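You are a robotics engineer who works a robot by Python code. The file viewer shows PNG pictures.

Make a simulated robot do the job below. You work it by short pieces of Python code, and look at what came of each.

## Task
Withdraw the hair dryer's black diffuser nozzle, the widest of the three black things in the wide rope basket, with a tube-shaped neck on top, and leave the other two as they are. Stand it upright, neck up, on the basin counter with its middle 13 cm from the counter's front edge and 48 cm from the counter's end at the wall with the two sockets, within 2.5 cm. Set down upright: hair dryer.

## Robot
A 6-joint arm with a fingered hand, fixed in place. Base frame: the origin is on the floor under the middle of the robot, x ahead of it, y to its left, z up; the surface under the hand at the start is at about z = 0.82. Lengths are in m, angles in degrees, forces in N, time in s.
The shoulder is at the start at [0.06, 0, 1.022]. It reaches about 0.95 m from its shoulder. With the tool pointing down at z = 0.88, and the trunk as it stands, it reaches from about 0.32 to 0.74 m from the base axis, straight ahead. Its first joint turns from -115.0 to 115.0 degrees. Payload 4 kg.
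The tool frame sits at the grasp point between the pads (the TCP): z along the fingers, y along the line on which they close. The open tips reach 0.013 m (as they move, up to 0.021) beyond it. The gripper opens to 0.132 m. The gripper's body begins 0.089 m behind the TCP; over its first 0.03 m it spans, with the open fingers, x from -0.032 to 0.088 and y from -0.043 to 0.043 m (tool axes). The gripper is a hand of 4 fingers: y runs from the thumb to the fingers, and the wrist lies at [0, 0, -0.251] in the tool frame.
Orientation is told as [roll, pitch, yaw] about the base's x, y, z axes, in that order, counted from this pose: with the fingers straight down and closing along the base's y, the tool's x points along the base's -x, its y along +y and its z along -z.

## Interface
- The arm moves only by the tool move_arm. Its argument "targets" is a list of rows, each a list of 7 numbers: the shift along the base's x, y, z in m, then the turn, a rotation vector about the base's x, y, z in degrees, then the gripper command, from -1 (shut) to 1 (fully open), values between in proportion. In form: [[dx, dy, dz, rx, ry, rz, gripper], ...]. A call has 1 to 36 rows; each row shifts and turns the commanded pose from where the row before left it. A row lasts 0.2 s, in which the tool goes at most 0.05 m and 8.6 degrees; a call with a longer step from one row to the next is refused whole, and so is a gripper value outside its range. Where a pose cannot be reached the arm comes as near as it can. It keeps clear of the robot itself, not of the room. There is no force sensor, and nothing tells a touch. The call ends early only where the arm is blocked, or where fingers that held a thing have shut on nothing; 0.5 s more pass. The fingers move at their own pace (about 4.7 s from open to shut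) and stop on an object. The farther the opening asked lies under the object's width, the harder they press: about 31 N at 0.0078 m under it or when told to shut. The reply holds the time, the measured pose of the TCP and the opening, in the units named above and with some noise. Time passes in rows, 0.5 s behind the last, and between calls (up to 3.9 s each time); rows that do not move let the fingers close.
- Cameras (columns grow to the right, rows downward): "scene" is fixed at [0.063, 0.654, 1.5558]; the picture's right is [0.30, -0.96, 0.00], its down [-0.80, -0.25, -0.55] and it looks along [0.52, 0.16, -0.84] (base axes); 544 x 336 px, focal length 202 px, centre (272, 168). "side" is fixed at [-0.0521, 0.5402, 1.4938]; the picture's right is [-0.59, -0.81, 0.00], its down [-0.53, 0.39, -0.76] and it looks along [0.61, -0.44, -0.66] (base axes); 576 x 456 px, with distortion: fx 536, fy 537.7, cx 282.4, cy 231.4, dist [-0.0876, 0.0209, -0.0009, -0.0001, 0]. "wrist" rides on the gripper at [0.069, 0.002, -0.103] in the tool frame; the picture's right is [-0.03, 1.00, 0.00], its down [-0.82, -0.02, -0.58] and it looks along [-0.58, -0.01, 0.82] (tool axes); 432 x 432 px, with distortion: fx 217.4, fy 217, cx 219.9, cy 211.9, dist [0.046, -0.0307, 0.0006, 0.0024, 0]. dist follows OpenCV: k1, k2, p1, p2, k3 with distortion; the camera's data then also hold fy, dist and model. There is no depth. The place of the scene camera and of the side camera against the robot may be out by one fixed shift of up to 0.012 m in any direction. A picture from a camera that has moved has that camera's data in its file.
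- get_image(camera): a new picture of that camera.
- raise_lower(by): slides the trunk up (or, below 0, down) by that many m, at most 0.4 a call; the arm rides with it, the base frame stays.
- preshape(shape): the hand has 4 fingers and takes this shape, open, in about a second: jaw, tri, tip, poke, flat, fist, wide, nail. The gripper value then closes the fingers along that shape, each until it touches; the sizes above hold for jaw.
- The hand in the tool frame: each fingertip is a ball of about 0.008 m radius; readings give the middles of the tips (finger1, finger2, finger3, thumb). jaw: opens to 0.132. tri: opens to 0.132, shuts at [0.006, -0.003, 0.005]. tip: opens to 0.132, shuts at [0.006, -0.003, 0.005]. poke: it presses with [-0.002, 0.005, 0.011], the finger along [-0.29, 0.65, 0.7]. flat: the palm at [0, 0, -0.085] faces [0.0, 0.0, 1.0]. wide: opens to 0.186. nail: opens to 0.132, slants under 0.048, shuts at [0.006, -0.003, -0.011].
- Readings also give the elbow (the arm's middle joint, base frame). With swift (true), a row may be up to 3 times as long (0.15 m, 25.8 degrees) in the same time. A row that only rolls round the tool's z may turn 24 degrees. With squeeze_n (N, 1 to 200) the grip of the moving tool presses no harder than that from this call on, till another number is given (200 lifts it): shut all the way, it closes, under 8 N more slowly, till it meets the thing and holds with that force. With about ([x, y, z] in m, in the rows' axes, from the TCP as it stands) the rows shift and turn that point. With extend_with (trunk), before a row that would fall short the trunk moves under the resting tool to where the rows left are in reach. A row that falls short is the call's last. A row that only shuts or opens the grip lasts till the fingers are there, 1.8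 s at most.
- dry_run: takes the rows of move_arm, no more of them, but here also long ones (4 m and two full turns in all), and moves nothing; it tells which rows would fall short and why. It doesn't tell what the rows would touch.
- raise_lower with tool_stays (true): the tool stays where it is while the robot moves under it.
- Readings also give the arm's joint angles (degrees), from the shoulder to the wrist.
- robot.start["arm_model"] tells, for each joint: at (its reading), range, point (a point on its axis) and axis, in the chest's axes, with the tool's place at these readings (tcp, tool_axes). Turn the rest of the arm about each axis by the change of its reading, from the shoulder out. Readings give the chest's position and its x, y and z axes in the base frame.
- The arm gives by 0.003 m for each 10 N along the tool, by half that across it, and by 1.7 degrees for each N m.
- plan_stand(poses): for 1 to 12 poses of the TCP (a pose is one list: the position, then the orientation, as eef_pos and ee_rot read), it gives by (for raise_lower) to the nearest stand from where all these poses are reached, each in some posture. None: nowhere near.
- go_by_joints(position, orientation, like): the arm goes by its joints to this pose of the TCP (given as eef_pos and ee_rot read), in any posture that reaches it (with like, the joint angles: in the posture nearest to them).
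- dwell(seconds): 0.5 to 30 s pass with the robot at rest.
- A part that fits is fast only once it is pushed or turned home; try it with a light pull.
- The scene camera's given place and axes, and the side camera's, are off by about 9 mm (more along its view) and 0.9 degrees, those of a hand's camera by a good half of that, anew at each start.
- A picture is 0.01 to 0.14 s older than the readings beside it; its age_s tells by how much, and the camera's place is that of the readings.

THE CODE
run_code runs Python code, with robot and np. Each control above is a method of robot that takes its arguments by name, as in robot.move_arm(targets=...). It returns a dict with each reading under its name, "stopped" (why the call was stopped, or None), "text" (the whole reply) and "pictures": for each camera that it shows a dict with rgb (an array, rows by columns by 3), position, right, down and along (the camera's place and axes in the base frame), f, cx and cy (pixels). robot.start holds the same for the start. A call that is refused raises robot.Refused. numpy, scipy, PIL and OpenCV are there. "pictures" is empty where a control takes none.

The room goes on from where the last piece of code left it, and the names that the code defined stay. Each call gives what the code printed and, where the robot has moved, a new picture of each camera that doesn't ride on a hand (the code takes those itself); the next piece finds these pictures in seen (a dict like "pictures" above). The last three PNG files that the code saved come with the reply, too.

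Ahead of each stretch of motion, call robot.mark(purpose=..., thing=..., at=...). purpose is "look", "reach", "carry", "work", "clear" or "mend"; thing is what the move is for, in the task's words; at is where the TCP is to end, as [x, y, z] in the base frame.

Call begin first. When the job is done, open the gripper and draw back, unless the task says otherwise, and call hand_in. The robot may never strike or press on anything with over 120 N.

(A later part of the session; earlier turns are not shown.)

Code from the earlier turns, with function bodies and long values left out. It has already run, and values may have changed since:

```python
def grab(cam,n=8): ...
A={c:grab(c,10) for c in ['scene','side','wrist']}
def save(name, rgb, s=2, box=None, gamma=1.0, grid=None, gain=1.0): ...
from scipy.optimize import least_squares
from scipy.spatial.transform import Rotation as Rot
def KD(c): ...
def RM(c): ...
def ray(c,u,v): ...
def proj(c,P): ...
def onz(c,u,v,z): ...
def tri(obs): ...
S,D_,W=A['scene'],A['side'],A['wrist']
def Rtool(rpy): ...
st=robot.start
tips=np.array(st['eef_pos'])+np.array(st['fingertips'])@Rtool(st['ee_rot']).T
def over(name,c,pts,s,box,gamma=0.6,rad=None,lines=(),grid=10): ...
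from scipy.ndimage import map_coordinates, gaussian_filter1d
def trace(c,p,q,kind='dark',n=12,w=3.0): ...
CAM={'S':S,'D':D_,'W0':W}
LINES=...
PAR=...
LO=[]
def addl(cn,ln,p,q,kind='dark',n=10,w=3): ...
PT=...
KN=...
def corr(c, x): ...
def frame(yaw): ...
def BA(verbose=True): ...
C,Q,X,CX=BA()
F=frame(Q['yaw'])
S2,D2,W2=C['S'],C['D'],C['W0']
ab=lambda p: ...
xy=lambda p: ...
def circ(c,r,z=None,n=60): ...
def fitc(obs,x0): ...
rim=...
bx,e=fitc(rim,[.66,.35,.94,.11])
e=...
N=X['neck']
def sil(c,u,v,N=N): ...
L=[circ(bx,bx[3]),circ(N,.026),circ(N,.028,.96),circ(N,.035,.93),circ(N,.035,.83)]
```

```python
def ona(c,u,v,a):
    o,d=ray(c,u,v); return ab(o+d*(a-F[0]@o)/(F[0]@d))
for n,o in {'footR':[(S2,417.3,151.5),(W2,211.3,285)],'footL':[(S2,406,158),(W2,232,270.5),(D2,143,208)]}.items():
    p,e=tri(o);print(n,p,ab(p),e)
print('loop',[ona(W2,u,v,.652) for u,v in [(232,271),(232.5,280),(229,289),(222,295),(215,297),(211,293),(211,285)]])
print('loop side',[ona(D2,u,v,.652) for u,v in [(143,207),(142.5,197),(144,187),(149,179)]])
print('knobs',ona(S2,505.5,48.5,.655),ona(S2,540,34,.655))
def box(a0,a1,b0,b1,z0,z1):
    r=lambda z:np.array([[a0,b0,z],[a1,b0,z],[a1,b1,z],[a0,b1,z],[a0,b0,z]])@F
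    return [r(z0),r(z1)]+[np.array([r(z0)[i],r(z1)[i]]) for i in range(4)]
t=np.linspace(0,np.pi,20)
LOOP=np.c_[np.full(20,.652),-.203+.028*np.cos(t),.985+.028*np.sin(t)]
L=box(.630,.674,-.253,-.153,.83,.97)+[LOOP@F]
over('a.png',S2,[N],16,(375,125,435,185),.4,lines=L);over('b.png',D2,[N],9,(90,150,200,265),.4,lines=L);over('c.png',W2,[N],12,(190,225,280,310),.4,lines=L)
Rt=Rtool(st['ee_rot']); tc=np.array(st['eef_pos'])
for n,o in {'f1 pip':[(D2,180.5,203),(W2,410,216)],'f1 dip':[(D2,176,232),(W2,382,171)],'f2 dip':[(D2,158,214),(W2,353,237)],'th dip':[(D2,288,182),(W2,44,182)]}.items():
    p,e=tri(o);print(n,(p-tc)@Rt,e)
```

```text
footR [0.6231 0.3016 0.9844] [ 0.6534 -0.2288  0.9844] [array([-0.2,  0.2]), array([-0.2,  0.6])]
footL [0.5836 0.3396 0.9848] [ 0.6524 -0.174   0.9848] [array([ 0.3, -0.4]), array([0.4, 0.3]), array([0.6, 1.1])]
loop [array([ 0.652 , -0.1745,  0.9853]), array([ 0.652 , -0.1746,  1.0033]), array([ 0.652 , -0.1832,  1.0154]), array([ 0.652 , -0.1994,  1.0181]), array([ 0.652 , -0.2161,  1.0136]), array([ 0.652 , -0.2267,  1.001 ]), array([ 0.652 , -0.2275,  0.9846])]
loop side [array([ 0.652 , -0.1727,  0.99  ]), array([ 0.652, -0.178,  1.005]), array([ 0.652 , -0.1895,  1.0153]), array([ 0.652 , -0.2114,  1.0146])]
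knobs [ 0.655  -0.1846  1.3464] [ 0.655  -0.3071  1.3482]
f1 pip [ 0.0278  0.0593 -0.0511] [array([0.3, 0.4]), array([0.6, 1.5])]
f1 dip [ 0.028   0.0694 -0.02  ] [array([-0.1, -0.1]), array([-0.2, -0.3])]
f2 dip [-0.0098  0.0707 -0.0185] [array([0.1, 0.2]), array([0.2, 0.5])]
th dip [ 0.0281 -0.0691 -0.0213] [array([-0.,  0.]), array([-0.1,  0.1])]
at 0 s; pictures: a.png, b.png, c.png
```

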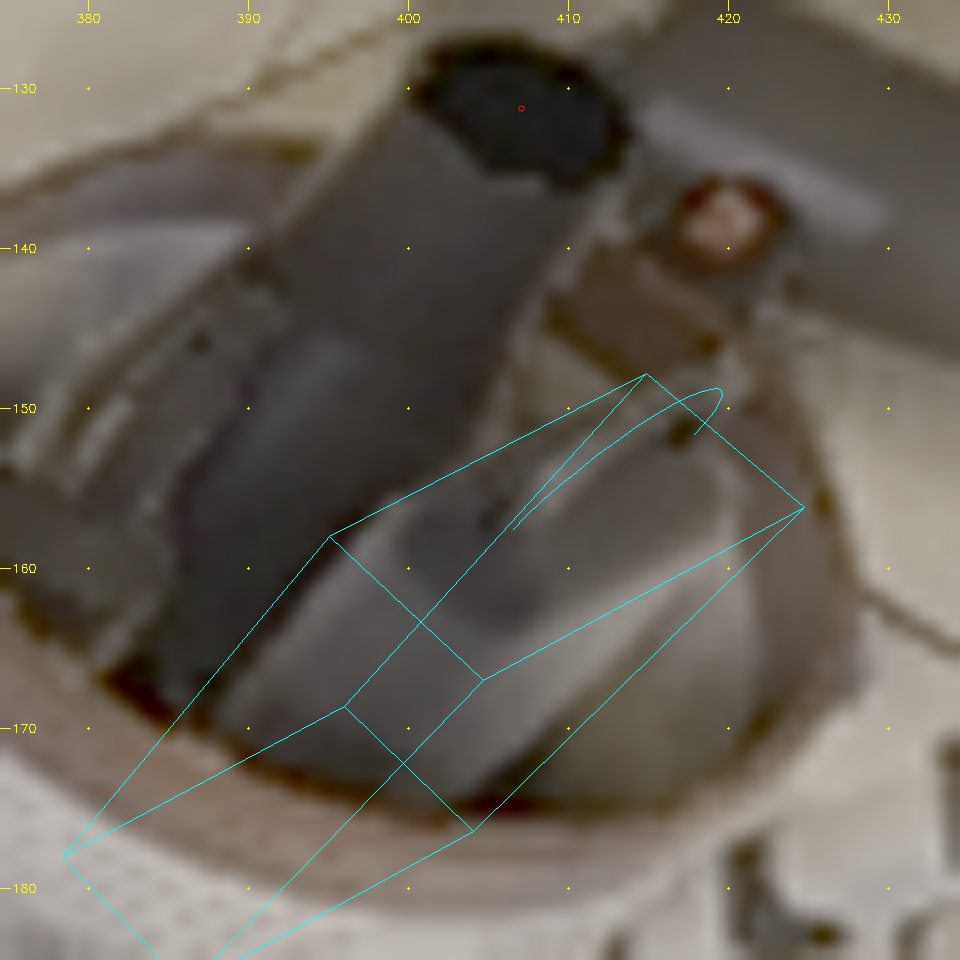

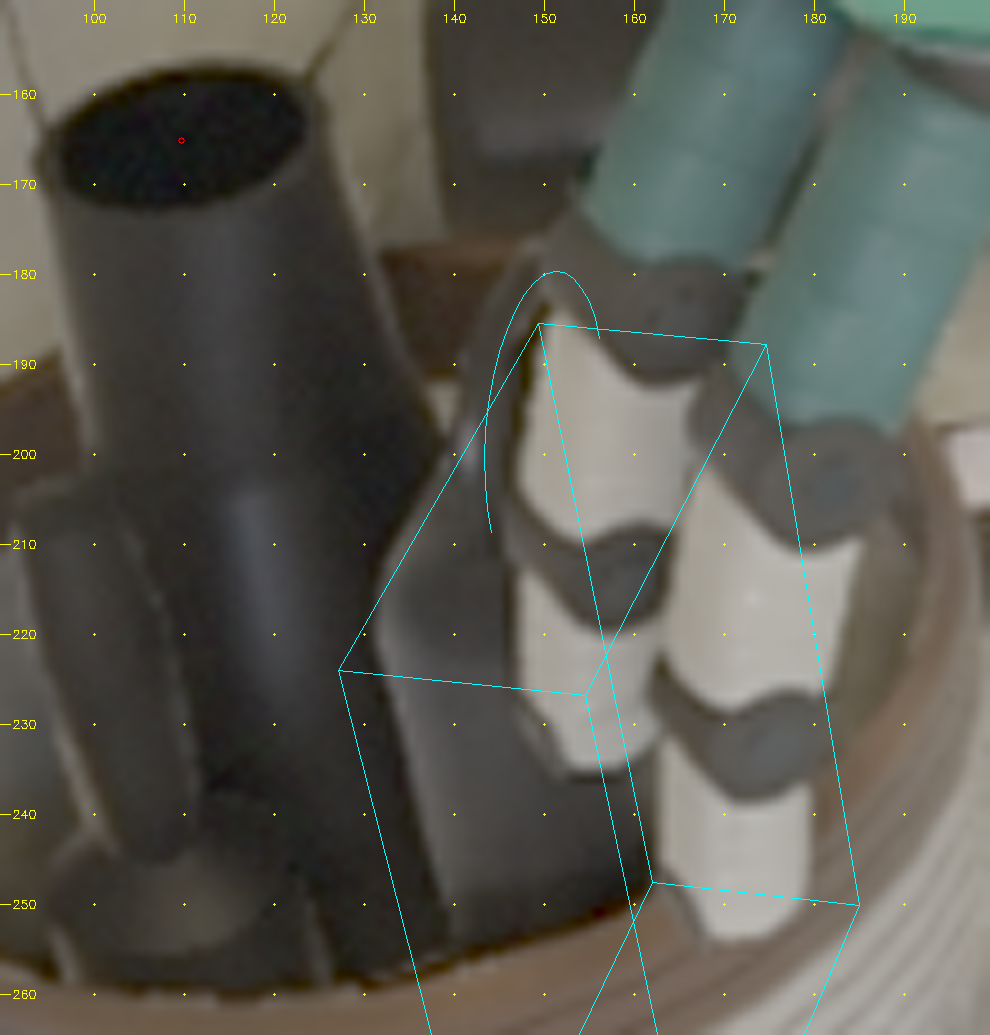

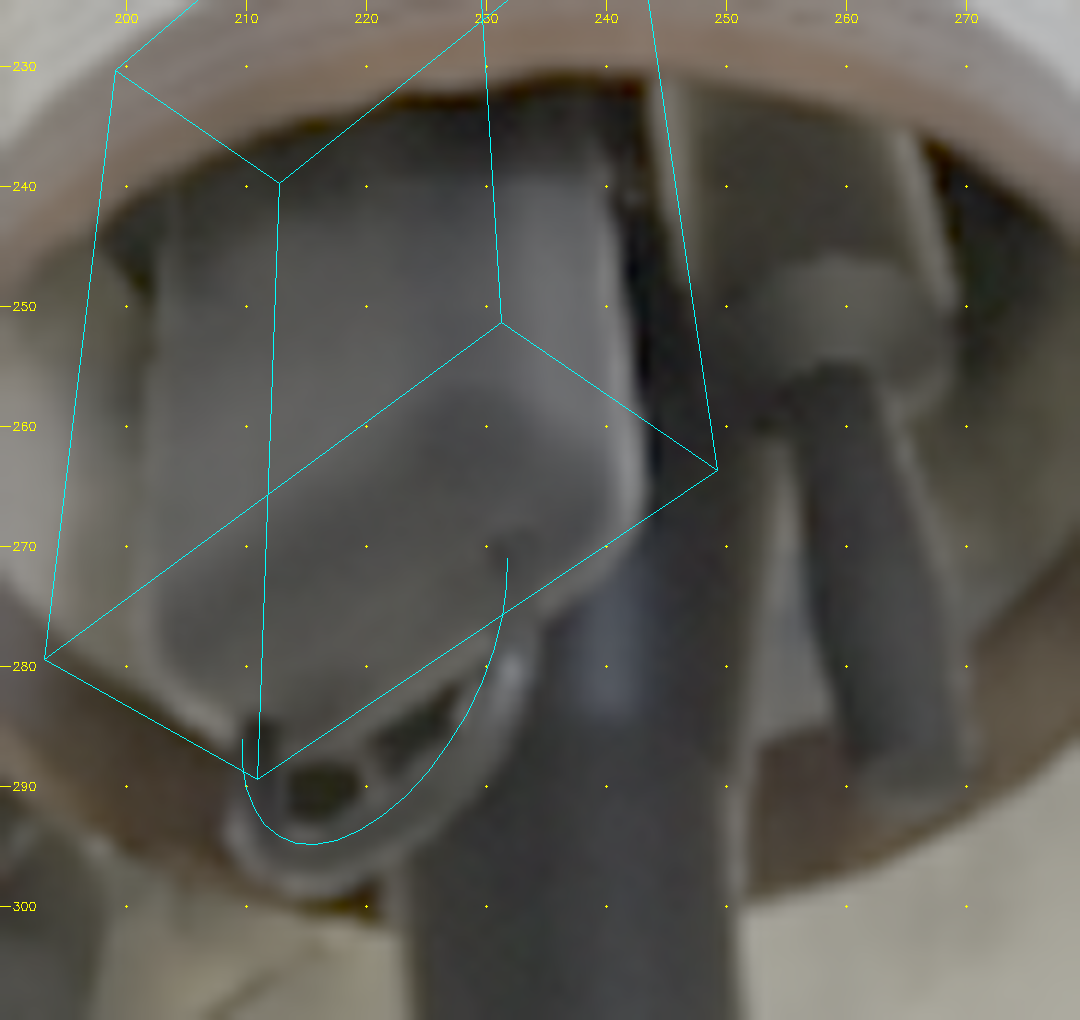

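```python
def Rg(head,th):  # heading in base frame, th = slope of the fingers under the horizontal
    return Rtool([0,-(90-th),head])
def finger(ty):
    b=np.array([.032,-.089]);l=[.045,.033,.025]
    def fk(x):
        a=np.cumsum([x[0],-x[1],-.7*x[1]]);return b+np.cumsum([[l[i]*np.sin(a[i]),l[i]*np.cos(a[i])] for i in range(3)],0)
    s=least_squares(lambda x:fk(x)[-1]-[ty,.005],[.6,.5]);return np.vstack([b,fk(s.x)])
print(finger(.074),finger(.045),finger(.033))
def hand(ty):
    J=finger(ty);P=[];rr=[.014,.0125,.011,.0085]
    for sx in(-.018,.018):
        for sy in(-1,1):
            for i in range(3):
                for t in np.linspace(0,1,6):
                    p=J[i]*(1-t)+J[i+1]*t;P.append([sx,sy*p[0],p[1],rr[i]*(1-t)+rr[i+1]*t])
    for x in np.linspace(-.025,.025,4):
        for y in np.linspace(-.038,.038,7):
            for z in np.linspace(-.095,-.135,4):P.append([x,y,z,.01])
    for x in np.linspace(.04,.083,6):
        for y in np.linspace(-.016,.016,4):
            for z in np.linspace(-.094,-.122,4):P.append([x,y,z,.005])
    for z in np.linspace(-.14,-.18,5):P.append([0,0,z,.037])
    for z in np.linspace(-.21,-.26,5):P.append([0,0,z,.052])
    return np.array(P)
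LOOP=np.c_[np.full(20,.652),-.201+.028*np.cos(t),.991+.028*np.sin(t)]
BR=np.c_[np.full(10,.726),np.full(10,-.1665),np.linspace(.9,.982,10)]
RIM=circ(ab(bx[:3]),.1076,.937,120)
def sdbox(P,lo,hi):
    q=np.maximum(np.array(lo)-P,P-np.array(hi));return np.linalg.norm(np.maximum(q,0),axis=1)+np.minimum(q.max(1),0)
def dpts(P,O,r):return np.linalg.norm(P[:,None]-O[None],axis=2).min(1)-r
def clear(H,p,R):
    P=(H[:,:3]@R.T+p)@F.T;r=H[:,3]
    return {k:int(round(1000*(v-r).min())) for k,v in dict(pouch=sdbox(P,[.638,-.237,.83],[.666,-.165,.977])-.008,loop=dpts(P,LOOP,.004),brush=dpts(P,BR,.011),rim=dpts(P,RIM,.006),cab=sdbox(P,[.6735,-.6,1.275],[.9,1,2]),knob=dpts(P,np.array([[.655,-.185,1.346],[.655,-.307,1.347]]),.016)).items()}
Ho,Hc=hand(.045),hand(.033)
for th in(40,45,50,55):
  for hd in(25,35,45,55,65):
    R=Rg(hd,th);g=np.r_[N[:2],.993]-R[:,2]*.005
    c=clear(Hc,g+[0,0,.135],R)
    print(th,hd,clear(Ho,g,R),'lift',c['cab'],c['knob'])
```

```text
[[ 0.032  -0.089 ]
 [ 0.0516 -0.0485]
 [ 0.0648 -0.0182]
 [ 0.074   0.005 ]] [[ 0.032  -0.089 ]
 [ 0.0558 -0.0508]
 [ 0.0552 -0.0178]
 [ 0.045   0.005 ]] [[ 0.032  -0.089 ]
 [ 0.0517 -0.0485]
 [ 0.0467 -0.0159]
 [ 0.033   0.005 ]]
40 25 {'pouch': 18, 'loop': 7, 'brush': -6, 'rim': 43, 'cab': 122, 'knob': 150} lift 32 47
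40 35 {'pouch': 21, 'loop': 1, 'brush': 0, 'rim': 40, 'cab': 128, 'knob': 155} lift 38 54
40 45 {'pouch': 14, 'loop': -5, 'brush': 7, 'rim': 37, 'cab': 129, 'knob': 162} lift 42 64
40 55 {'pouch': 9, 'loop': -11, 'brush': 14, 'rim': 35, 'cab': 128, 'knob': 158} lift 38 60
40 65 {'pouch': 4, 'loop': -14, 'brush': 15, 'rim': 34, 'cab': 123, 'knob': 151} lift 32 48
45 25 {'pouch': 25, 'loop': 12, 'brush': -5, 'rim': 44, 'cab': 102, 'knob': 128} lift 22 28
45 35 {'pouch': 24, 'loop': 8, 'brush': 0, 'rim': 41, 'cab': 107, 'knob': 133} lift 26 37
45 45 {'pouch': 17, 'loop': 1, 'brush': 7, 'rim': 38, 'cab': 109, 'knob': 140} lift 29 48
45 55 {'pouch': 11, 'loop': -5, 'brush': 14, 'rim': 36, 'cab': 108, 'knob': 136} lift 26 43
45 65 {'pouch': 6, 'loop': -9, 'brush': 14, 'rim': 35, 'cab': 102, 'knob': 128} lift 22 31
50 25 {'pouch': 30, 'loop': 16, 'brush': -3, 'rim': 45, 'cab': 80, 'knob': 106} lift 12 10
50 35 {'pouch': 28, 'loop': 15, 'brush': 1, 'rim': 42, 'cab': 86, 'knob': 111} lift 15 19
50 45 {'pouch': 20, 'loop': 7, 'brush': 8, 'rim': 39, 'cab': 88, 'knob': 118} lift 16 31
50 55 {'pouch': 13, 'loop': 0, 'brush': 14, 'rim': 37, 'cab': 86, 'knob': 115} lift 15 28
50 65 {'pouch': 8, 'loop': -5, 'brush': 13, 'rim': 36, 'cab': 80, 'knob': 107} lift 12 14
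55 25 {'pouch': 31, 'loop': 20, 'brush': -2, 'rim': 46, 'cab': 58, 'knob': 85} lift -1 -8
55 35 {'pouch': 31, 'loop': 21, 'brush': 2, 'rim': 43, 'cab': 64, 'knob': 90} lift 2 3
55 45 {'pouch': 23, 'loop': 13, 'brush': 8, 'rim': 40, 'cab': 66, 'knob': 98} lift 3 16
55 55 {'pouch': 16, 'loop': 6, 'brush': 13, 'rim': 38, 'cab': 64, 'knob': 95} lift 2 13
55 65 {'pouch': 10, 'loop': -1, 'brush': 12, 'rim': 37, 'cab': 58, 'knob': 87} lift -1 -3
at 0 s; pictures: none, as the robot has not moved
```

```python
from scipy.spatial.transform import Slerp
AM=st['arm_model']
def fk(q,chest=np.array(st['chest position'])):
    R=np.eye(3);p=np.zeros(3);pts=[]
    for i in range(7):
        ax=np.array(AM['axis'][i]);pt=np.array(AM['point'][i]);pts.append(R@pt+p+chest)
        Ri=Rot.from_rotvec(ax*np.radians(q[i]-AM['at'][i])).as_matrix()
        p=p+R@(pt-Ri@pt);R=R@Ri
    return R@AM['tcp']+p+chest,R@np.array(AM['tool_axes']).T,np.array(pts)
def ik(p,R,q0):
    idx=[0,1,3,4,5,6]
    def r(x):
        q=np.zeros(7);q[idx]=x;a,b,_=fk(q);return np.r_[a-p,.2*Rot.from_matrix(b@R.T).as_rotvec()]
    s=least_squares(r,np.array(q0)[idx],method='lm');q=np.zeros(7);q[idx]=s.x;return q,np.linalg.norm(s.fun)
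def rows_of(poses,p0,R0,grips):
    out=[]
    for (p,R),g in zip(poses,np.broadcast_to(grips,len(poses))):
        out.append([float(v) for v in np.r_[p-p0,Rot.from_matrix(R@R0.T).as_rotvec(degrees=True),g]]);p0,R0=p,R
    return out
def ease(n):
    v=np.minimum(1,np.minimum(np.arange(n)+.7,n-np.arange(n)-.3)/3);return np.cumsum(v)/v.sum()
def bez(P,s):
    P=[np.array(p,float) for p in P]
    while len(P)>1:P=[a*(1-s)+b*s for a,b in zip(P[:-1],P[1:])]
    return P[0]
def slerp(R0,R1,s):return Rot.from_rotvec(Rot.from_matrix(R1@R0.T).as_rotvec()*s).as_matrix()@R0
RG=Rg(45,52);G=np.r_[N[:2],.996]-RG[:,2]*.005
PRE=xy([.655,-.238,1.095])
p0=np.array(st['eef_pos']);R0=Rtool([0,0,0])
print(ab(p0))
poses=[(bez([p0,xy([.58,-.21,1.15]),PRE],s),slerp(R0,RG,s)) for s in ease(14)]
q=st['joint angles'];Hf=hand(.074)
for p,R in poses:
    q,e=ik(p,R,q);print(ab(p),q.round(0),round(e,4),clear(Hf,p,R))
T=xy([Q['af']+.13,Q['bw']+.48,0]);print('target',T)
for p,R in [(G,RG),(G+[0,0,.135],Rg(45,46)),(xy([.68,-.32,1.135]),Rg(45,46)),(xy([.55,-.3,1.135]),Rg(50,50)),(xy([.47,-.2,1.11]),Rg(60,52)),(T+[0,0,1.06],Rg(70,52)),(T+[0,0,1.03],Rg(70,52)),(T+[0,0,.99],Rg(70,52))]:
    q,e=ik(p,R,q);print(ab(p),q.round(0),round(e,4))
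gv=lambda w:2*w/.132-1
rows=rows_of(poses,p0,R0,np.linspace(1,gv(.068),12).tolist()[1:]+[gv(.068)]*3)
print(robot.dry_run(targets=rows+rows_of([(G,RG),(G+[0,0,.135],Rg(45,46)),(xy([.55,-.3,1.135]),Rg(50,50)),(T+[0,0,1.06],Rg(70,52)),(T+[0,0,.99],Rg(70,52))],PRE,RG,0))['text'])
```

```text
[ 0.4811 -0.0264  1.124 ]
[ 0.4852 -0.0339  1.125 ] [-46.  15.   0.  84.  -0.  80. -45.] 0.0 {'pouch': 224, 'loop': 227, 'brush': 264, 'rim': 223, 'cab': 136, 'knob': 162}
[ 0.4949 -0.0514  1.1273] [-44.  15.   0.  83.  -1.  79. -48.] 0.0 {'pouch': 213, 'loop': 214, 'brush': 251, 'rim': 215, 'cab': 131, 'knob': 150}
[ 0.5101 -0.0777  1.13  ] [-42.  16.   0.  82.  -2.  76. -55.] 0.0 {'pouch': 197, 'loop': 195, 'brush': 234, 'rim': 206, 'cab': 123, 'knob': 133}
[ 0.5266 -0.1047  1.1318] [-39.  17.   0.  81.  -2.  73. -61.] 0.0 {'pouch': 182, 'loop': 175, 'brush': 216, 'rim': 195, 'cab': 115, 'knob': 116}
[ 0.5428 -0.1292  1.1323] [-36.  17.   0.  81.  -1.  69. -68.] 0.0 {'pouch': 170, 'loop': 157, 'brush': 201, 'rim': 187, 'cab': 107, 'knob': 103}
[ 0.5586 -0.1514  1.1317] [-33.  18.   0.  80.  -1.  66. -74.] 0.0 {'pouch': 161, 'loop': 143, 'brush': 188, 'rim': 181, 'cab': 100, 'knob': 92}
[ 0.574  -0.1711  1.1298] [-31.  19.   0.  80.   1.  61. -81.] 0.0 {'pouch': 151, 'loop': 133, 'brush': 176, 'rim': 172, 'cab': 94, 'knob': 85}
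[ 0.5891 -0.1885  1.1266] [-29.  20.   0.  80.   3.  57. -88.] 0.0 {'pouch': 140, 'loop': 123, 'brush': 165, 'rim': 164, 'cab': 89, 'knob': 80}
[ 0.6038 -0.2034  1.1222] [-27.  21.   0.  81.   6.  53. -95.] 0.0 {'pouch': 129, 'loop': 111, 'brush': 154, 'rim': 157, 'cab': 86, 'knob': 79}
[ 0.6181 -0.216   1.1165] [ -25.   22.    0.   81.    9.   48. -103.] 0.0 {'pouch': 117, 'loop': 96, 'brush': 143, 'rim': 150, 'cab': 84, 'knob': 80}
[ 0.6321 -0.2262  1.1096] [ -24.   23.    0.   82.   13.   44. -111.] 0.0 {'pouch': 106, 'loop': 81, 'brush': 132, 'rim': 143, 'cab': 85, 'knob': 84}
[ 0.6444 -0.2333  1.1023] [ -23.   25.    0.   83.   18.   40. -119.] 0.0 {'pouch': 96, 'loop': 68, 'brush': 120, 'rim': 136, 'cab': 87, 'knob': 89}
[ 0.6519 -0.2368  1.0972] [ -22.   25.    0.   83.   22.   38. -125.] 0.0 {'pouch': 89, 'loop': 60, 'brush': 112, 'rim': 131, 'cab': 88, 'knob': 94}
[ 0.655 -0.238  1.095] [ -22.   26.    0.   83.   23.   37. -127.] 0.0 {'pouch': 86, 'loop': 56, 'brush': 108, 'rim': 129, 'cab': 89, 'knob': 96}
target [0.3792 0.2186 0.    ]
[ 0.7243 -0.2368  0.9999] [ -25.   40.    0.   77.   25.   30. -128.] 0.0
[ 0.7243 -0.2368  1.1349] [ -24.   33.    0.   67.   22.   40. -123.] 0.0
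[ 0.68  -0.32   1.135] [ -14.   32.    0.   68.   31.   44. -136.] 0.0
[ 0.55  -0.3    1.135] [  -7.   16.    0.   92.   37.   47. -153.] 0.0
[ 0.47 -0.2   1.11] [ -10.    3.    0.  114.   42.   45. -166.] 0.0
[ 0.4225 -0.1144  1.06  ] [ -15.   -3.    0.  131.   51.   40. -182.] 0.0
[ 0.4225 -0.1144  1.03  ] [ -15.   -0.    0.  135.   58.   36. -190.] 0.0
[ 0.4225 -0.1144  0.99  ] [ -15.    5.    0.  139.   70.   32. -205.] 0.0
would fall short: row 18, 19 (row 18: joint 6 at its end (1 is at the shoulder); short by 0.072 m and 6.0 degrees; another posture of the arm reaches the last pose; with extend_with the robot looks for a place from which the rows are in reach)
fingertips at the last pose, as now bent (base frame): [[0.307, 0.235, 0.975], [0.316, 0.261, 0.997], [0.456, 0.211, 0.997], [0.446, 0.184, 0.975]]
at 0 s; pictures: scene, side
```

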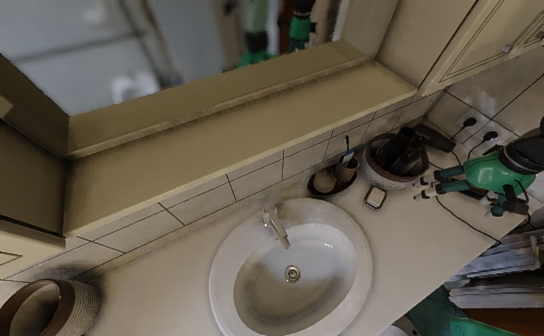

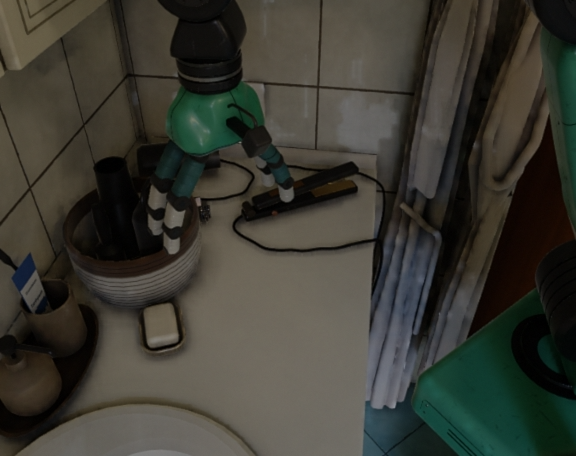

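```python
for hp in (0,10,20):
    q=np.array([-25,40,0,77,25,30,-128.])
    plan=[(G,RG),(G+[0,0,.135],Rg(45,46)),(xy([.68,-.32,1.135]),Rg(40,46)),(xy([.55,-.3,1.135]),Rg(28,50)),(xy([.47,-.2,1.11]),Rg(hp+7,52)),(T+[0,0,1.06],Rg(hp,52)),(T+[0,0,1.03],Rg(hp,52)),(T+[0,0,.985],Rg(hp,52))]
    for p,R in plan:
        q,e=ik(p,R,q);print(ab(p),q.round(0),round(e,4))
    print(robot.dry_run(targets=rows+rows_of(plan,PRE,RG,0))['text'])
print(np.array(rows))
```

```text
[ 0.7243 -0.2368  0.9999] [ -25.   40.    0.   77.   25.   30. -128.] 0.0
[ 0.7243 -0.2368  1.1349] [ -24.   33.    0.   67.   22.   40. -123.] 0.0
[ 0.68  -0.32   1.135] [ -16.   31.    0.   70.   26.   41. -129.] 0.0
[ 0.55  -0.3    1.135] [ -14.   12.    0.   98.   17.   32. -115.] 0.0
[ 0.47 -0.2   1.11] [-34.  -1.   0. 118. -31.  32. -41.] 0.0
[ 0.4225 -0.1144  1.06  ] [-53.  -3.   0. 131. -51.  39.   0.] 0.0
[ 0.4225 -0.1144  1.03  ] [-53.  -1.   0. 135. -58.  35.   9.] 0.0
[ 0.4225 -0.1144  0.985 ] [-53.   5.   0. 140. -73.  31.  26.] 0.0
every row is in reach
fingertips at the last pose, as now bent (base frame): [[0.369, 0.294, 0.97], [0.397, 0.294, 0.992], [0.397, 0.146, 0.992], [0.369, 0.146, 0.97]]
[ 0.7243 -0.2368  0.9999] [ -25.   40.    0.   77.   25.   30. -128.] 0.0
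[ 0.7243 -0.2368  1.1349] [ -24.   33.    0.   67.   22.   40. -123.] 0.0
[ 0.68  -0.32   1.135] [ -16.   31.    0.   70.   26.   41. -129.] 0.0
[ 0.55  -0.3    1.135] [ -14.   12.    0.   98.   17.   32. -115.] 0.0
[ 0.47 -0.2   1.11] [-29.  -3.   0. 120. -17.  26. -66.] 0.0
[ 0.4225 -0.1144  1.06  ] [-49.  -6.   0. 134. -50.  30. -12.] 0.0
[ 0.4225 -0.1144  1.03  ] [-49.  -3.   0. 138. -60.  26.  -0.] 0.0
[ 0.4225 -0.1144  0.985 ] [-49.   2.   0. 143. -83.  23.  24.] 0.0
every row is in reach
fingertips at the last pose, as now bent (base frame): [[0.356, 0.291, 0.97], [0.384, 0.296, 0.992], [0.41, 0.15, 0.992], [0.382, 0.145, 0.97]]
[ 0.7243 -0.2368  0.9999] [ -25.   40.    0.   77.   25.   30. -128.] 0.0
[ 0.7243 -0.2368  1.1349] [ -24.   33.    0.   67.   22.   40. -123.] 0.0
[ 0.68  -0.32   1.135] [ -16.   31.    0.   70.   26.   41. -129.] 0.0
[ 0.55  -0.3    1.135] [ -14.   12.    0.   98.   17.   32. -115.] 0.0
[ 0.47 -0.2   1.11] [-24.  -3.   0. 120.   5.  25. -97.] 0.0
[ 0.4225 -0.1144  1.06  ] [-43.  -8.   0. 136. -42.  22. -32.] 0.0
[ 0.4225 -0.1144  1.03  ] [-43.  -5.   0. 140. -57.  17. -16.] 0.0
[ 0.4225 -0.1144  0.985 ] [-43.   1.   0. 145. -96.  14.  25.] 0.0
every row is in reach
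fingertips at the last pose, as now bent (base frame): [[0.344, 0.285, 0.97], [0.371, 0.295, 0.992], [0.422, 0.156, 0.992], [0.395, 0.146, 0.97]]
[[ 0.0081 -0.0024  0.001   0.3052 -0.7368  0.8863  0.9118]
 [ 0.0193 -0.0055  0.0022  0.7412 -1.7894  2.1526  0.8237]
 [ 0.0294 -0.0078  0.0027  1.1772 -2.842   3.4188  0.7355]
 [ 0.0308 -0.0073  0.0018  1.308  -3.1577  3.7986  0.6474]
 [ 0.0288 -0.0059  0.0006  1.308  -3.1577  3.7986  0.5592]
 [ 0.0268 -0.0044 -0.0007  1.308  -3.1577  3.7986  0.4711]
 [ 0.0249 -0.003  -0.0019  1.308  -3.1577  3.7986  0.3829]
 [ 0.0229 -0.0016 -0.0032  1.308  -3.1577  3.7986  0.2948]
 [ 0.021  -0.0001 -0.0044  1.308  -3.1577  3.7986  0.2066]
 [ 0.019   0.0013 -0.0057  1.308  -3.1577  3.7986  0.1185]
 [ 0.0171  0.0027 -0.0069  1.308  -3.1577  3.7986  0.0303]
 [ 0.0137  0.0037 -0.0073  1.1772 -2.842   3.4188  0.0303]
 [ 0.0078  0.0029 -0.0051  0.7412 -1.7894  2.1526  0.0303]
 [ 0.003   0.0013 -0.0022  0.3052 -0.7368  0.8863  0.0303]]
at 0 s; pictures: scene, side
```

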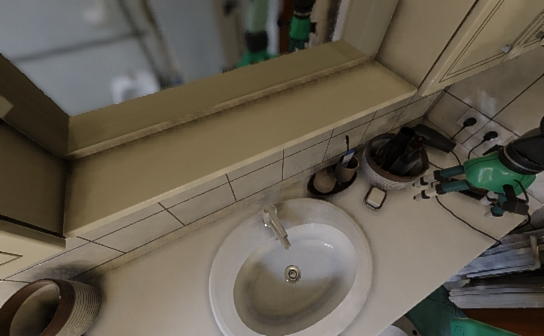

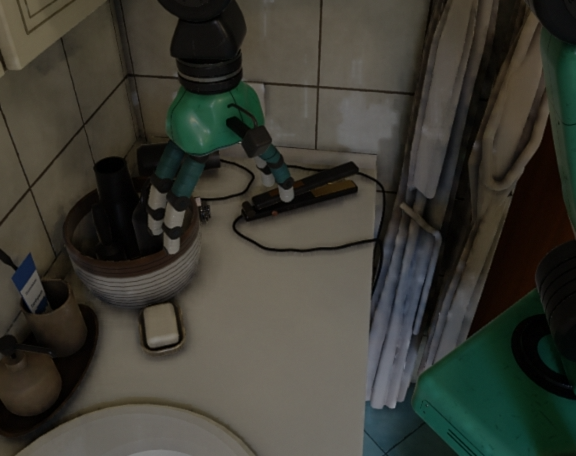

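```python
robot.mark(purpose='reach',thing="hair dryer's black diffuser nozzle",at=[float(v) for v in G])
r1=robot.move_arm(targets=rows);print(r1['text'])
B={c:grab(c,8) for c in ['scene','side','wrist']}
def fix(B): return corr(B['scene'],CX[0]),corr(B['side'],CX[1]),corr(B['wrist'],CX[2])
def tipsof(r): return np.array(r['eef_pos'])+np.array(r['fingertips'])@Rtool(r['ee_rot']).T
s1,d1,w1=fix(B)
L=[circ(bx,bx[3]),circ(N,.026),LOOP@F,BR@F]
over('a.png',s1,tipsof(r1),7,(350,70,544,215),.5,rad=.008,lines=L);over('b.png',d1,tipsof(r1),4,(30,0,330,320),.5,rad=.008,lines=L,grid=20);over('c.png',w1,tipsof(r1),3,None,.6,rad=.008,lines=L,grid=20)
```

```text
time_s: 3.3
eef_pos: [0.6316, 0.2972, 1.0946]
ee_rot: [-0.1, -38.0, 44.9]
gripper_width: 0.0667
shape: jaw
fingertips: [[0.0181, 0.0408, 0.0048], [-0.0176, 0.0406, 0.0051], [-0.0184, -0.0409, 0.0054], [0.0177, -0.0423, 0.0047]]
joint angles: [-22.2, 25.8, 0.0, 83.5, 23.0, 37.2, -127.0]
elbow: [0.2467, 0.0744, 1.3574]
joints allow a turn about the tool's z of: [300.0, -40.0]
trunk travel left (down, up): [-0.729, 0.261]
chest position: [-0.001, 0.0007, 1.0215]
chest axes: [[1.0, 0.0, 0.0001], [0.0, 1.0, -0.0001], [-0.0001, 0.0001, 1.0]]
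at 3 s; pictures: scene, side, a.png, b.png, c.png
```

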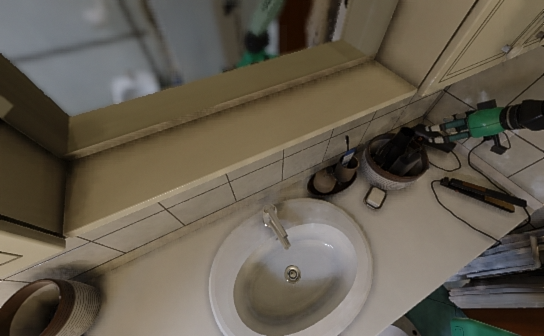

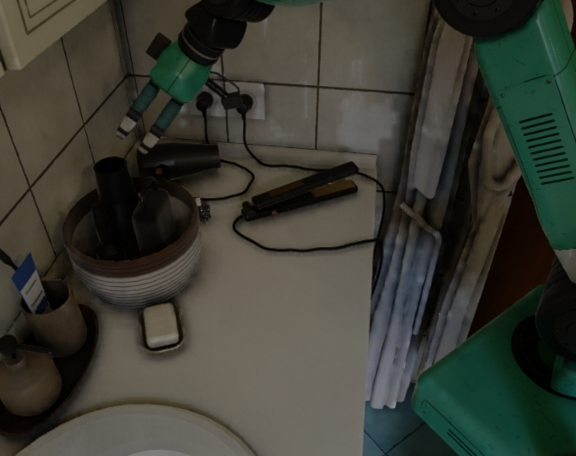

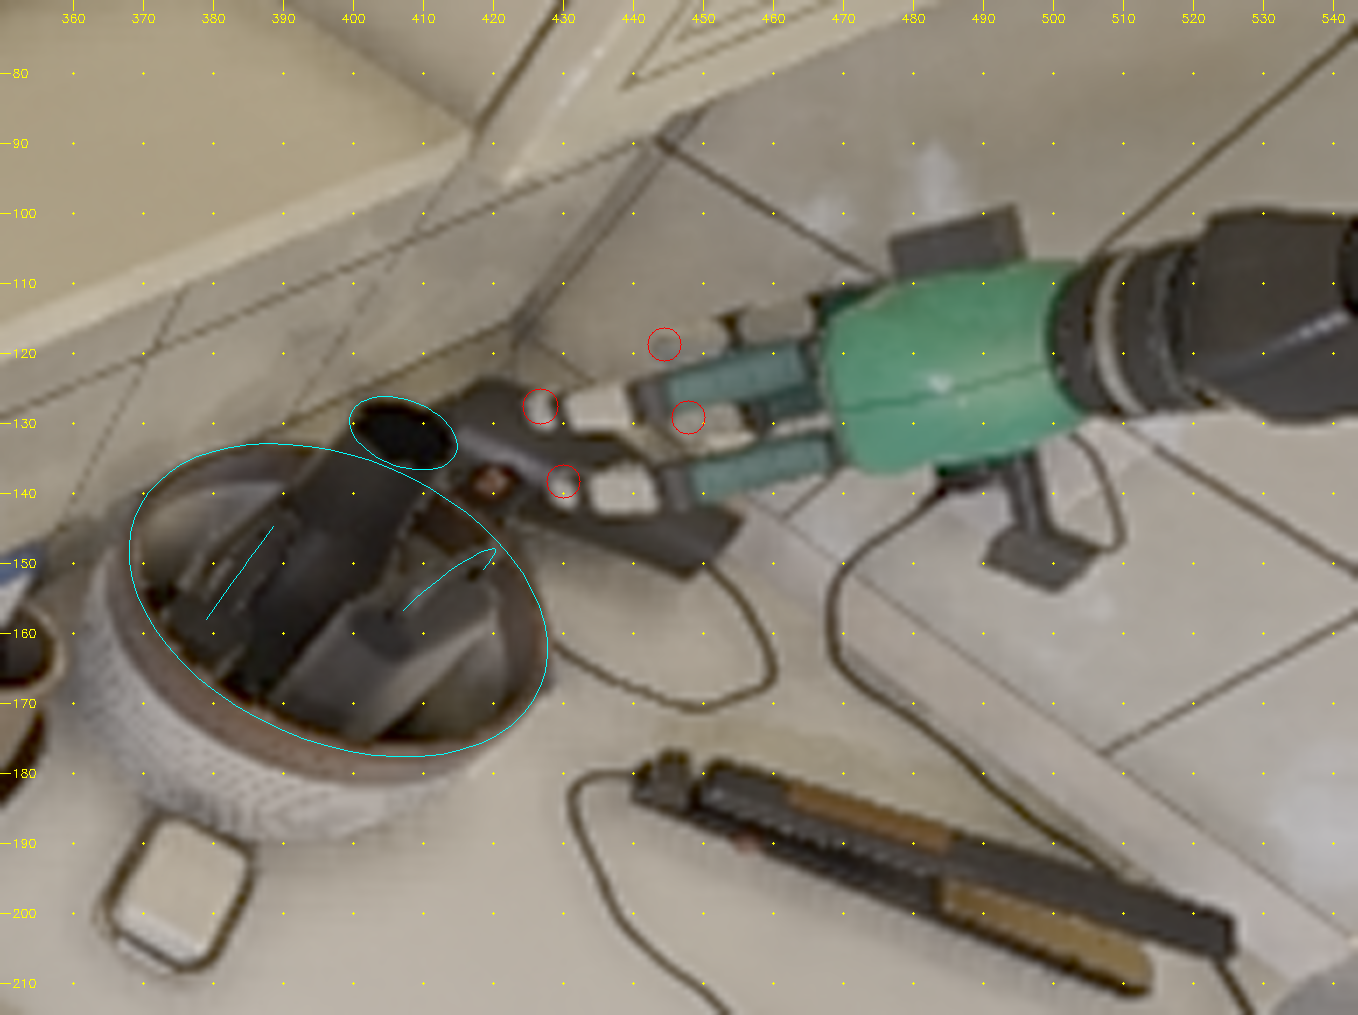

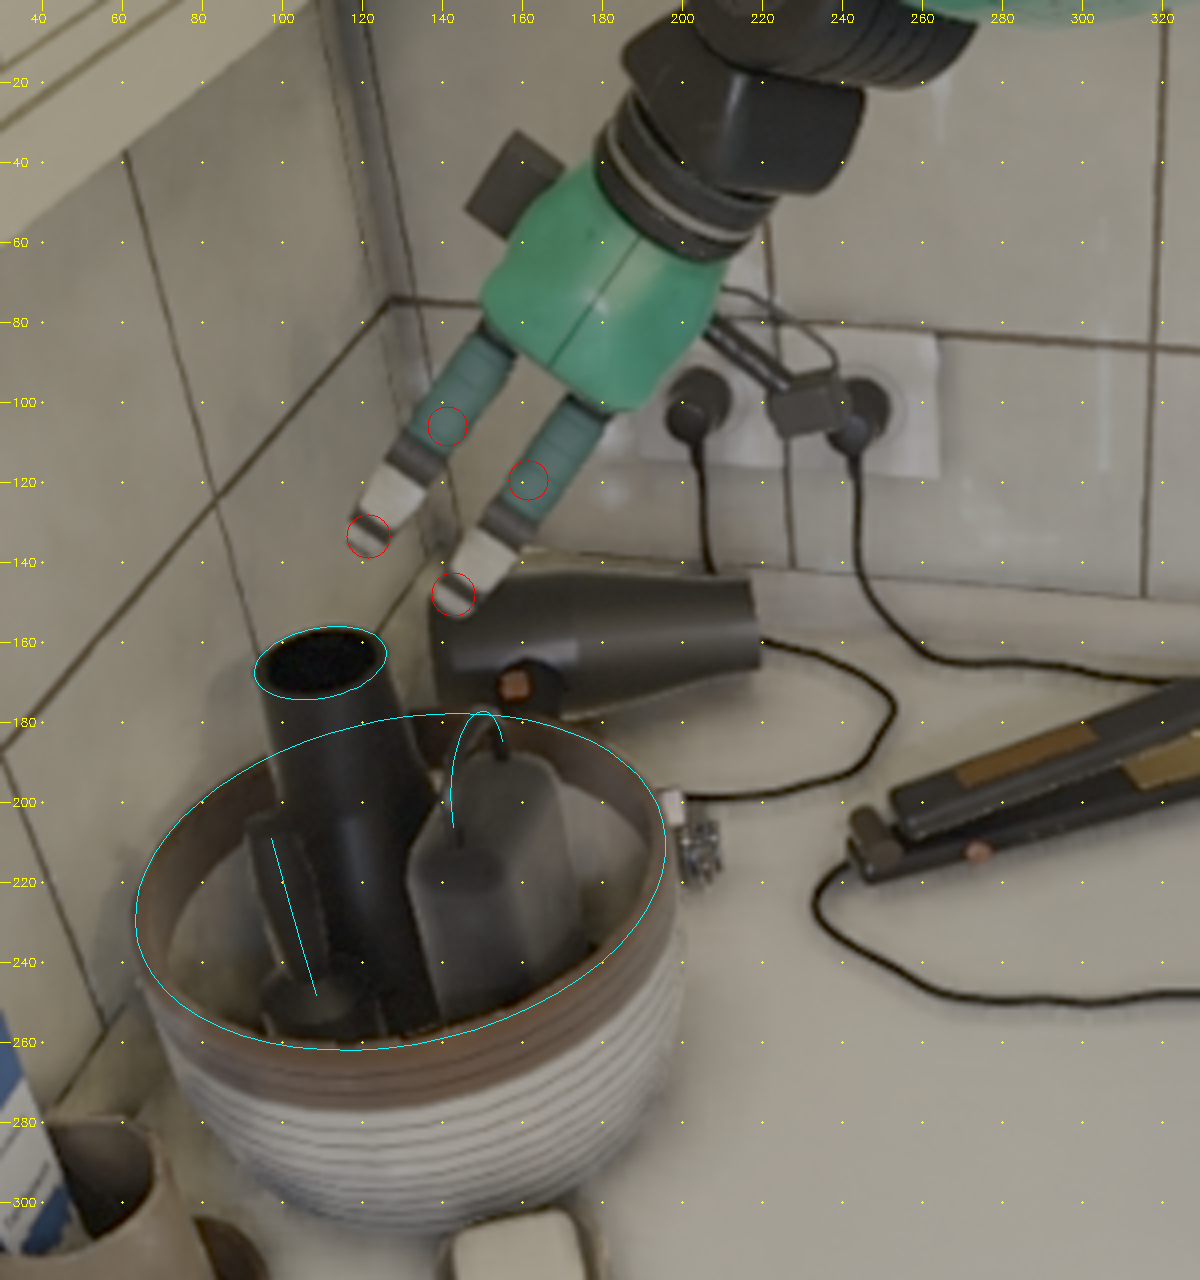

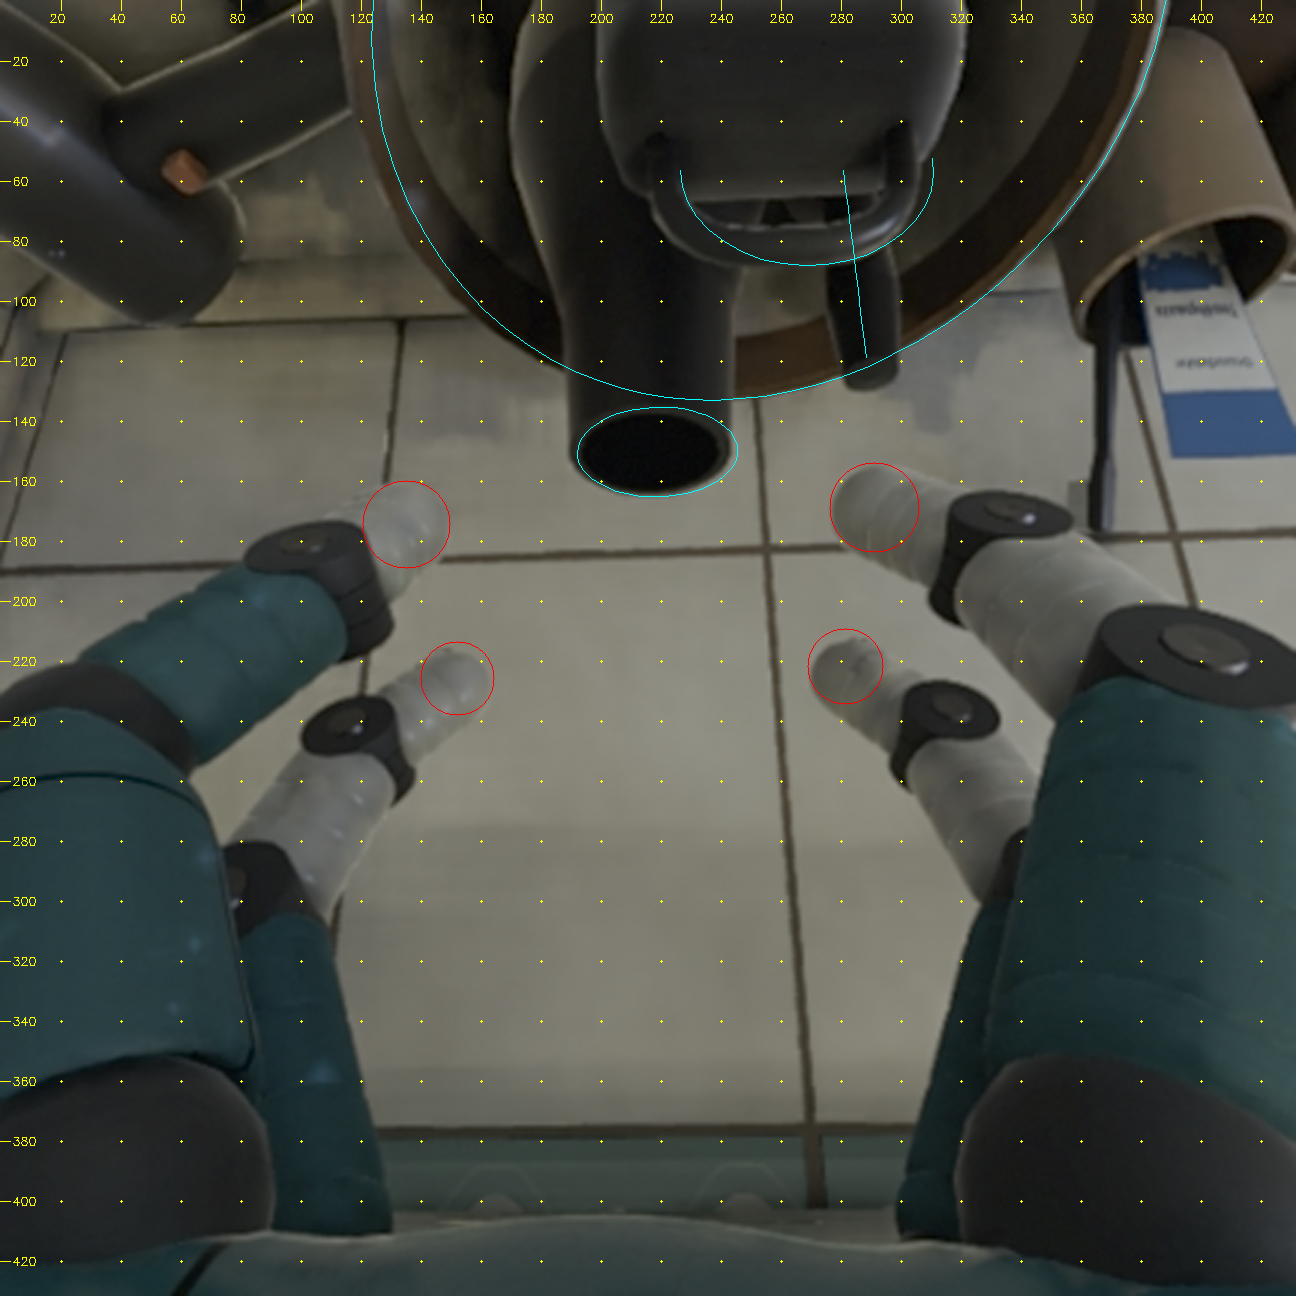

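```python
CAM['W1']=B['wrist'];CAM['S1']=B['scene'];CAM['D1']=B['side']
addl('W1','backH',(4,190),(75,187.5),n=5);addl('W1','backH',(152,185.5),(275,182),n=6);addl('W1','backH',(398,178),(428,177),n=2)
addl('W1','vA',(133,110),(129,155),n=5);addl('W1','vB',(252,137),(269.5,370),n=12);addl('W1','vC',(387,156),(397,197),n=4)
addl('S1','up',(475,152),(541,202),n=8,w=2);addl('S1','v2',(510,175.5),(541,159),n=5);addl('D1','up',(165,137.5),(240,143),n=5,w=2);addl('D1','v1',(226,120),(227.5,139),n=3)
PT['neck'].append(('W1',216.3,150.3));PT['dbtn']+=[('W1',61,56.5),('D1',158,170.5)];PT['tp1'].append(('W1',390,151.7));PT['sbtn'].append(('S1',456,190))
PT['footR']=[('S',417.3,151.5),('W0',211.3,285),('D1',155,188.5),('W1',219,47)]
PT['footL']=[('S',406,158),('W0',232,270.5),('D1',144,210),('W1',298.5,45)]
t1=tipsof(r1)
KN+=[('D1',t1[0],143.3,148.5,1),('D1',t1[1],121.3,133.3,1),('S1',t1[0],430.3,138.8,1),('S1',t1[1],426.8,127.8,1),('W1',t1[0],290.5,168.5,2),('W1',t1[1],281.5,223,2),('W1',t1[2],151,227.5,2),('W1',t1[3],133,175,2)]
C,Q,X,CX=BA(False)
F=frame(Q['yaw'])
for k in X:print(k,X[k],ab(X[k]),[(proj(C[c],X[k])[0]-[u,v]).round(1) for c,u,v in PT[k]])
N=X['neck'];s1,d1,w1=fix(B)
Rt=Rtool(r1['ee_rot']); tc=np.array(r1['eef_pos'])
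for n,o in {'plate1':[(d1,158.5,32),(s1,494,99)],'plate2':[(d1,146,51),(s1,477,104)],'pip':[(d1,161,132),(w1,401,215)],'dip':[(d1,148.5,151),(w1,336,170)],'camlow':[(d1,225.5,109),(s1,491,149)]}.items():
    p,e=tri(o);print(n,(p-tc)@Rt,e)
def ontool(c,u,v,ax,val,r):
    Rt=Rtool(r['ee_rot']);o,d=ray(c,u,v);o=(o-r['eef_pos'])@Rt;d=d@Rt;return o+d*(val-o[ax])/d[ax]
for y in(-.03,0,.03):print(y,ontool(d1,158.5,32,1,y,r1),ontool(s1,494,99,1,y,r1),ontool(C['S'],496,144.5,1,y,st),'|',ontool(d1,146,51,1,y,r1),ontool(s1,477,104,1,y,r1),ontool(C['S'],482,153.5,1,y,st))
print('pip',ontool(w1,401,215,0,.029,r1),'dip',ontool(w1,336,170,0,.028,r1))
print('wrist housing',[ontool(d1,u,v,1,0,r1) for u,v in [(185,13),(187,21),(178,40),(150,73),(193,0),(225.5,109),(221,100),(242,105),(239,91)]])
save('a.png',B['wrist']['rgb'],5,(120,0,380,190),.35,20);save('b.png',B['side']['rgb'],8,(110,0,260,160),.5,10);
```

```text
[[-0.3629  0.6765 -0.0999 -0.0107  0.0155 -0.0176]
 [ 0.0444  0.1246 -0.1699  0.0026  0.0042 -0.0057]
 [ 0.0078  0.2622 -0.3267  0.0037  0.0001  0.0019]]
{'yaw': (np.float64(45.0165), np.float64(0.1325)), 'af': (np.float64(0.2916), np.float64(0.0011)), 'zc': (np.float64(0.8195), np.float64(0.0028)), 'aw': (np.float64(0.8486), np.float64(0.0007)), 'zt': (np.float64(0.9961), np.float64(0.0007)), 'bw': (np.float64(-0.6014), np.float64(0.0026)), 'bA': (np.float64(-0.3838), np.float64(0.0023)), 'bB': (np.float64(-0.1834), np.float64(0.0018)), 'bC': (np.float64(0.0163), np.float64(0.0019)), 'bD': (np.float64(0.2167), np.float64(0.0022)), 'bE': (np.float64(0.4167), np.float64(0.0023)), 'bF': (np.float64(0.6168), np.float64(0.0026)), 'a1': (np.float64(0.6321), np.float64(0.0008)), 'a2': (np.float64(0.4312), np.float64(0.0009)), 'zu': (np.float64(0.8442), np.float64(0.0011)), 'acab':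 (np.float64(0.6759), np.float64(0.002)), 'zcab': (np.float64(1.2768), np.float64(0.0016))}
corner [1.0195 0.1758 0.9981] [ 0.8451 -0.5969  0.9981] [array([-0.4, -0.1]), array([0.1, 0.3]), array([-0.3,  0.4])]
neck [0.684  0.3479 1.0136] [ 0.7296 -0.2379  1.0136] [array([0.1, 0.2]), array([0.2, 0.8]), array([-0. ,  0.3]), array([-0.1,  0.2])]
groove [0.5142 0.4419 1.3021] [ 0.6761 -0.0513  1.3021] [array([-0.4,  0.3]), array([ 0.1, -0.3])]
groove2 [0.5203 0.4341 1.3154] [ 0.6749 -0.0611  1.3154] [array([-0.1,  0.1]), array([ 0. , -0.1])]
sbtn [0.6192 0.0714 0.8261] [ 0.4882 -0.3875  0.8261] [array([ 0.4, -0.1]), array([0.5, 0.2]), array([0.1, 0.2])]
dbtn [0.8152 0.2202 0.8782] [ 0.732  -0.4209  0.8782] [array([-0. ,  0.4]), array([0.3, 0.1]), array([-0.1,  0.2]), array([0.3, 0.1])]
tp1 [0.5728 0.5146 0.9987] [ 0.7689 -0.0413  0.9987] [array([ 0.6, -1. ]), array([-0.1,  0.3]), array([ 0. , -0.1])]
tp2 [0.534  0.5498 1.0028] [0.7664 0.0109 1.0028] [array([-0.2,  0.1]), array([ 0. , -0.1])]
soap [0.4903 0.3826 0.8419] [ 0.6172 -0.0763  0.8419] [array([0.4, 0.1]), array([-0.4,  0. ]), array([-0.2, -0.1])]
cord [ 0.4464 -0.0486  0.8152] [ 0.2812 -0.3501  0.8152] [array([-0.1, -0.1]), array([0., 0.]), array([-0.1,  0. ])]
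footR [0.6278 0.2996 0.9788] [ 0.6558 -0.2323  0.9788] [array([-0.3,  0.5]), array([-0.6, -0.1]), array([0.4, 0.4]), array([0. , 0.4])]
footL [0.5891 0.3388 0.9794] [ 0.6561 -0.1772  0.9794] [array([-0. , -0.5]), array([0.2, 0.1]), array([-0.6, -0.4]), array([ 0. , -0.4])]
plate1 [-0.0518  0.0022 -0.1405] [array([-0. ,  0.1]), array([ 0.1, -0. ])]
plate2 [-0.0513  0.0152 -0.1137] [array([-0.1,  0.1]), array([ 0.1, -0. ])]
pip [ 0.0256  0.0567 -0.0496] [array([0.4, 0.8]), array([-1.7,  3.5])]
dip [ 0.0248  0.056  -0.0101] [array([-0.6, -0.9]), array([ 1.3, -3.1])]
camlow [ 0.0788  0.0003 -0.1086] [array([ 0.4, -1.1]), array([-0.8,  0.3])]
-0.03 [-0.0545 -0.03   -0.1226] [-0.0467 -0.03   -0.1245] [-0.0874 -0.03   -0.104 ] | [-0.0551 -0.03   -0.0862] [-0.044  -0.03   -0.0889] [-0.09   -0.03   -0.0699]
0 [-0.052   0.     -0.1395] [-0.0514  0.     -0.1393] [-0.054   0.     -0.1315] | [-0.0526 -0.     -0.1046] [-0.0488 -0.     -0.1052] [-0.0563  0.     -0.1002]
0.03 [-0.0495  0.03   -0.1564] [-0.0561  0.03   -0.1541] [-0.0206  0.03   -0.159 ] | [-0.0501  0.03   -0.1231] [-0.0536  0.03   -0.1216] [-0.0227  0.03   -0.1305]
pip [ 0.029   0.0539 -0.0524] dip [ 0.028   0.0504 -0.0201]
wrist housing [array([-0.0372,  0.    , -0.1846]), array([-0.0297,  0.    , -0.1775]), array([-0.0259, -0.    , -0.1476]), array([-0.0326,  0.    , -0.0799]), array([-0.0377,  0.    , -0.2055]), array([ 0.0793,  0.    , -0.1065]), array([ 0.0666,  0.    , -0.1139]), array([ 0.0935,  0.    , -0.1279]), array([ 0.078 ,  0.    , -0.1426])]
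at 3 s; pictures: a.png, b.png
```

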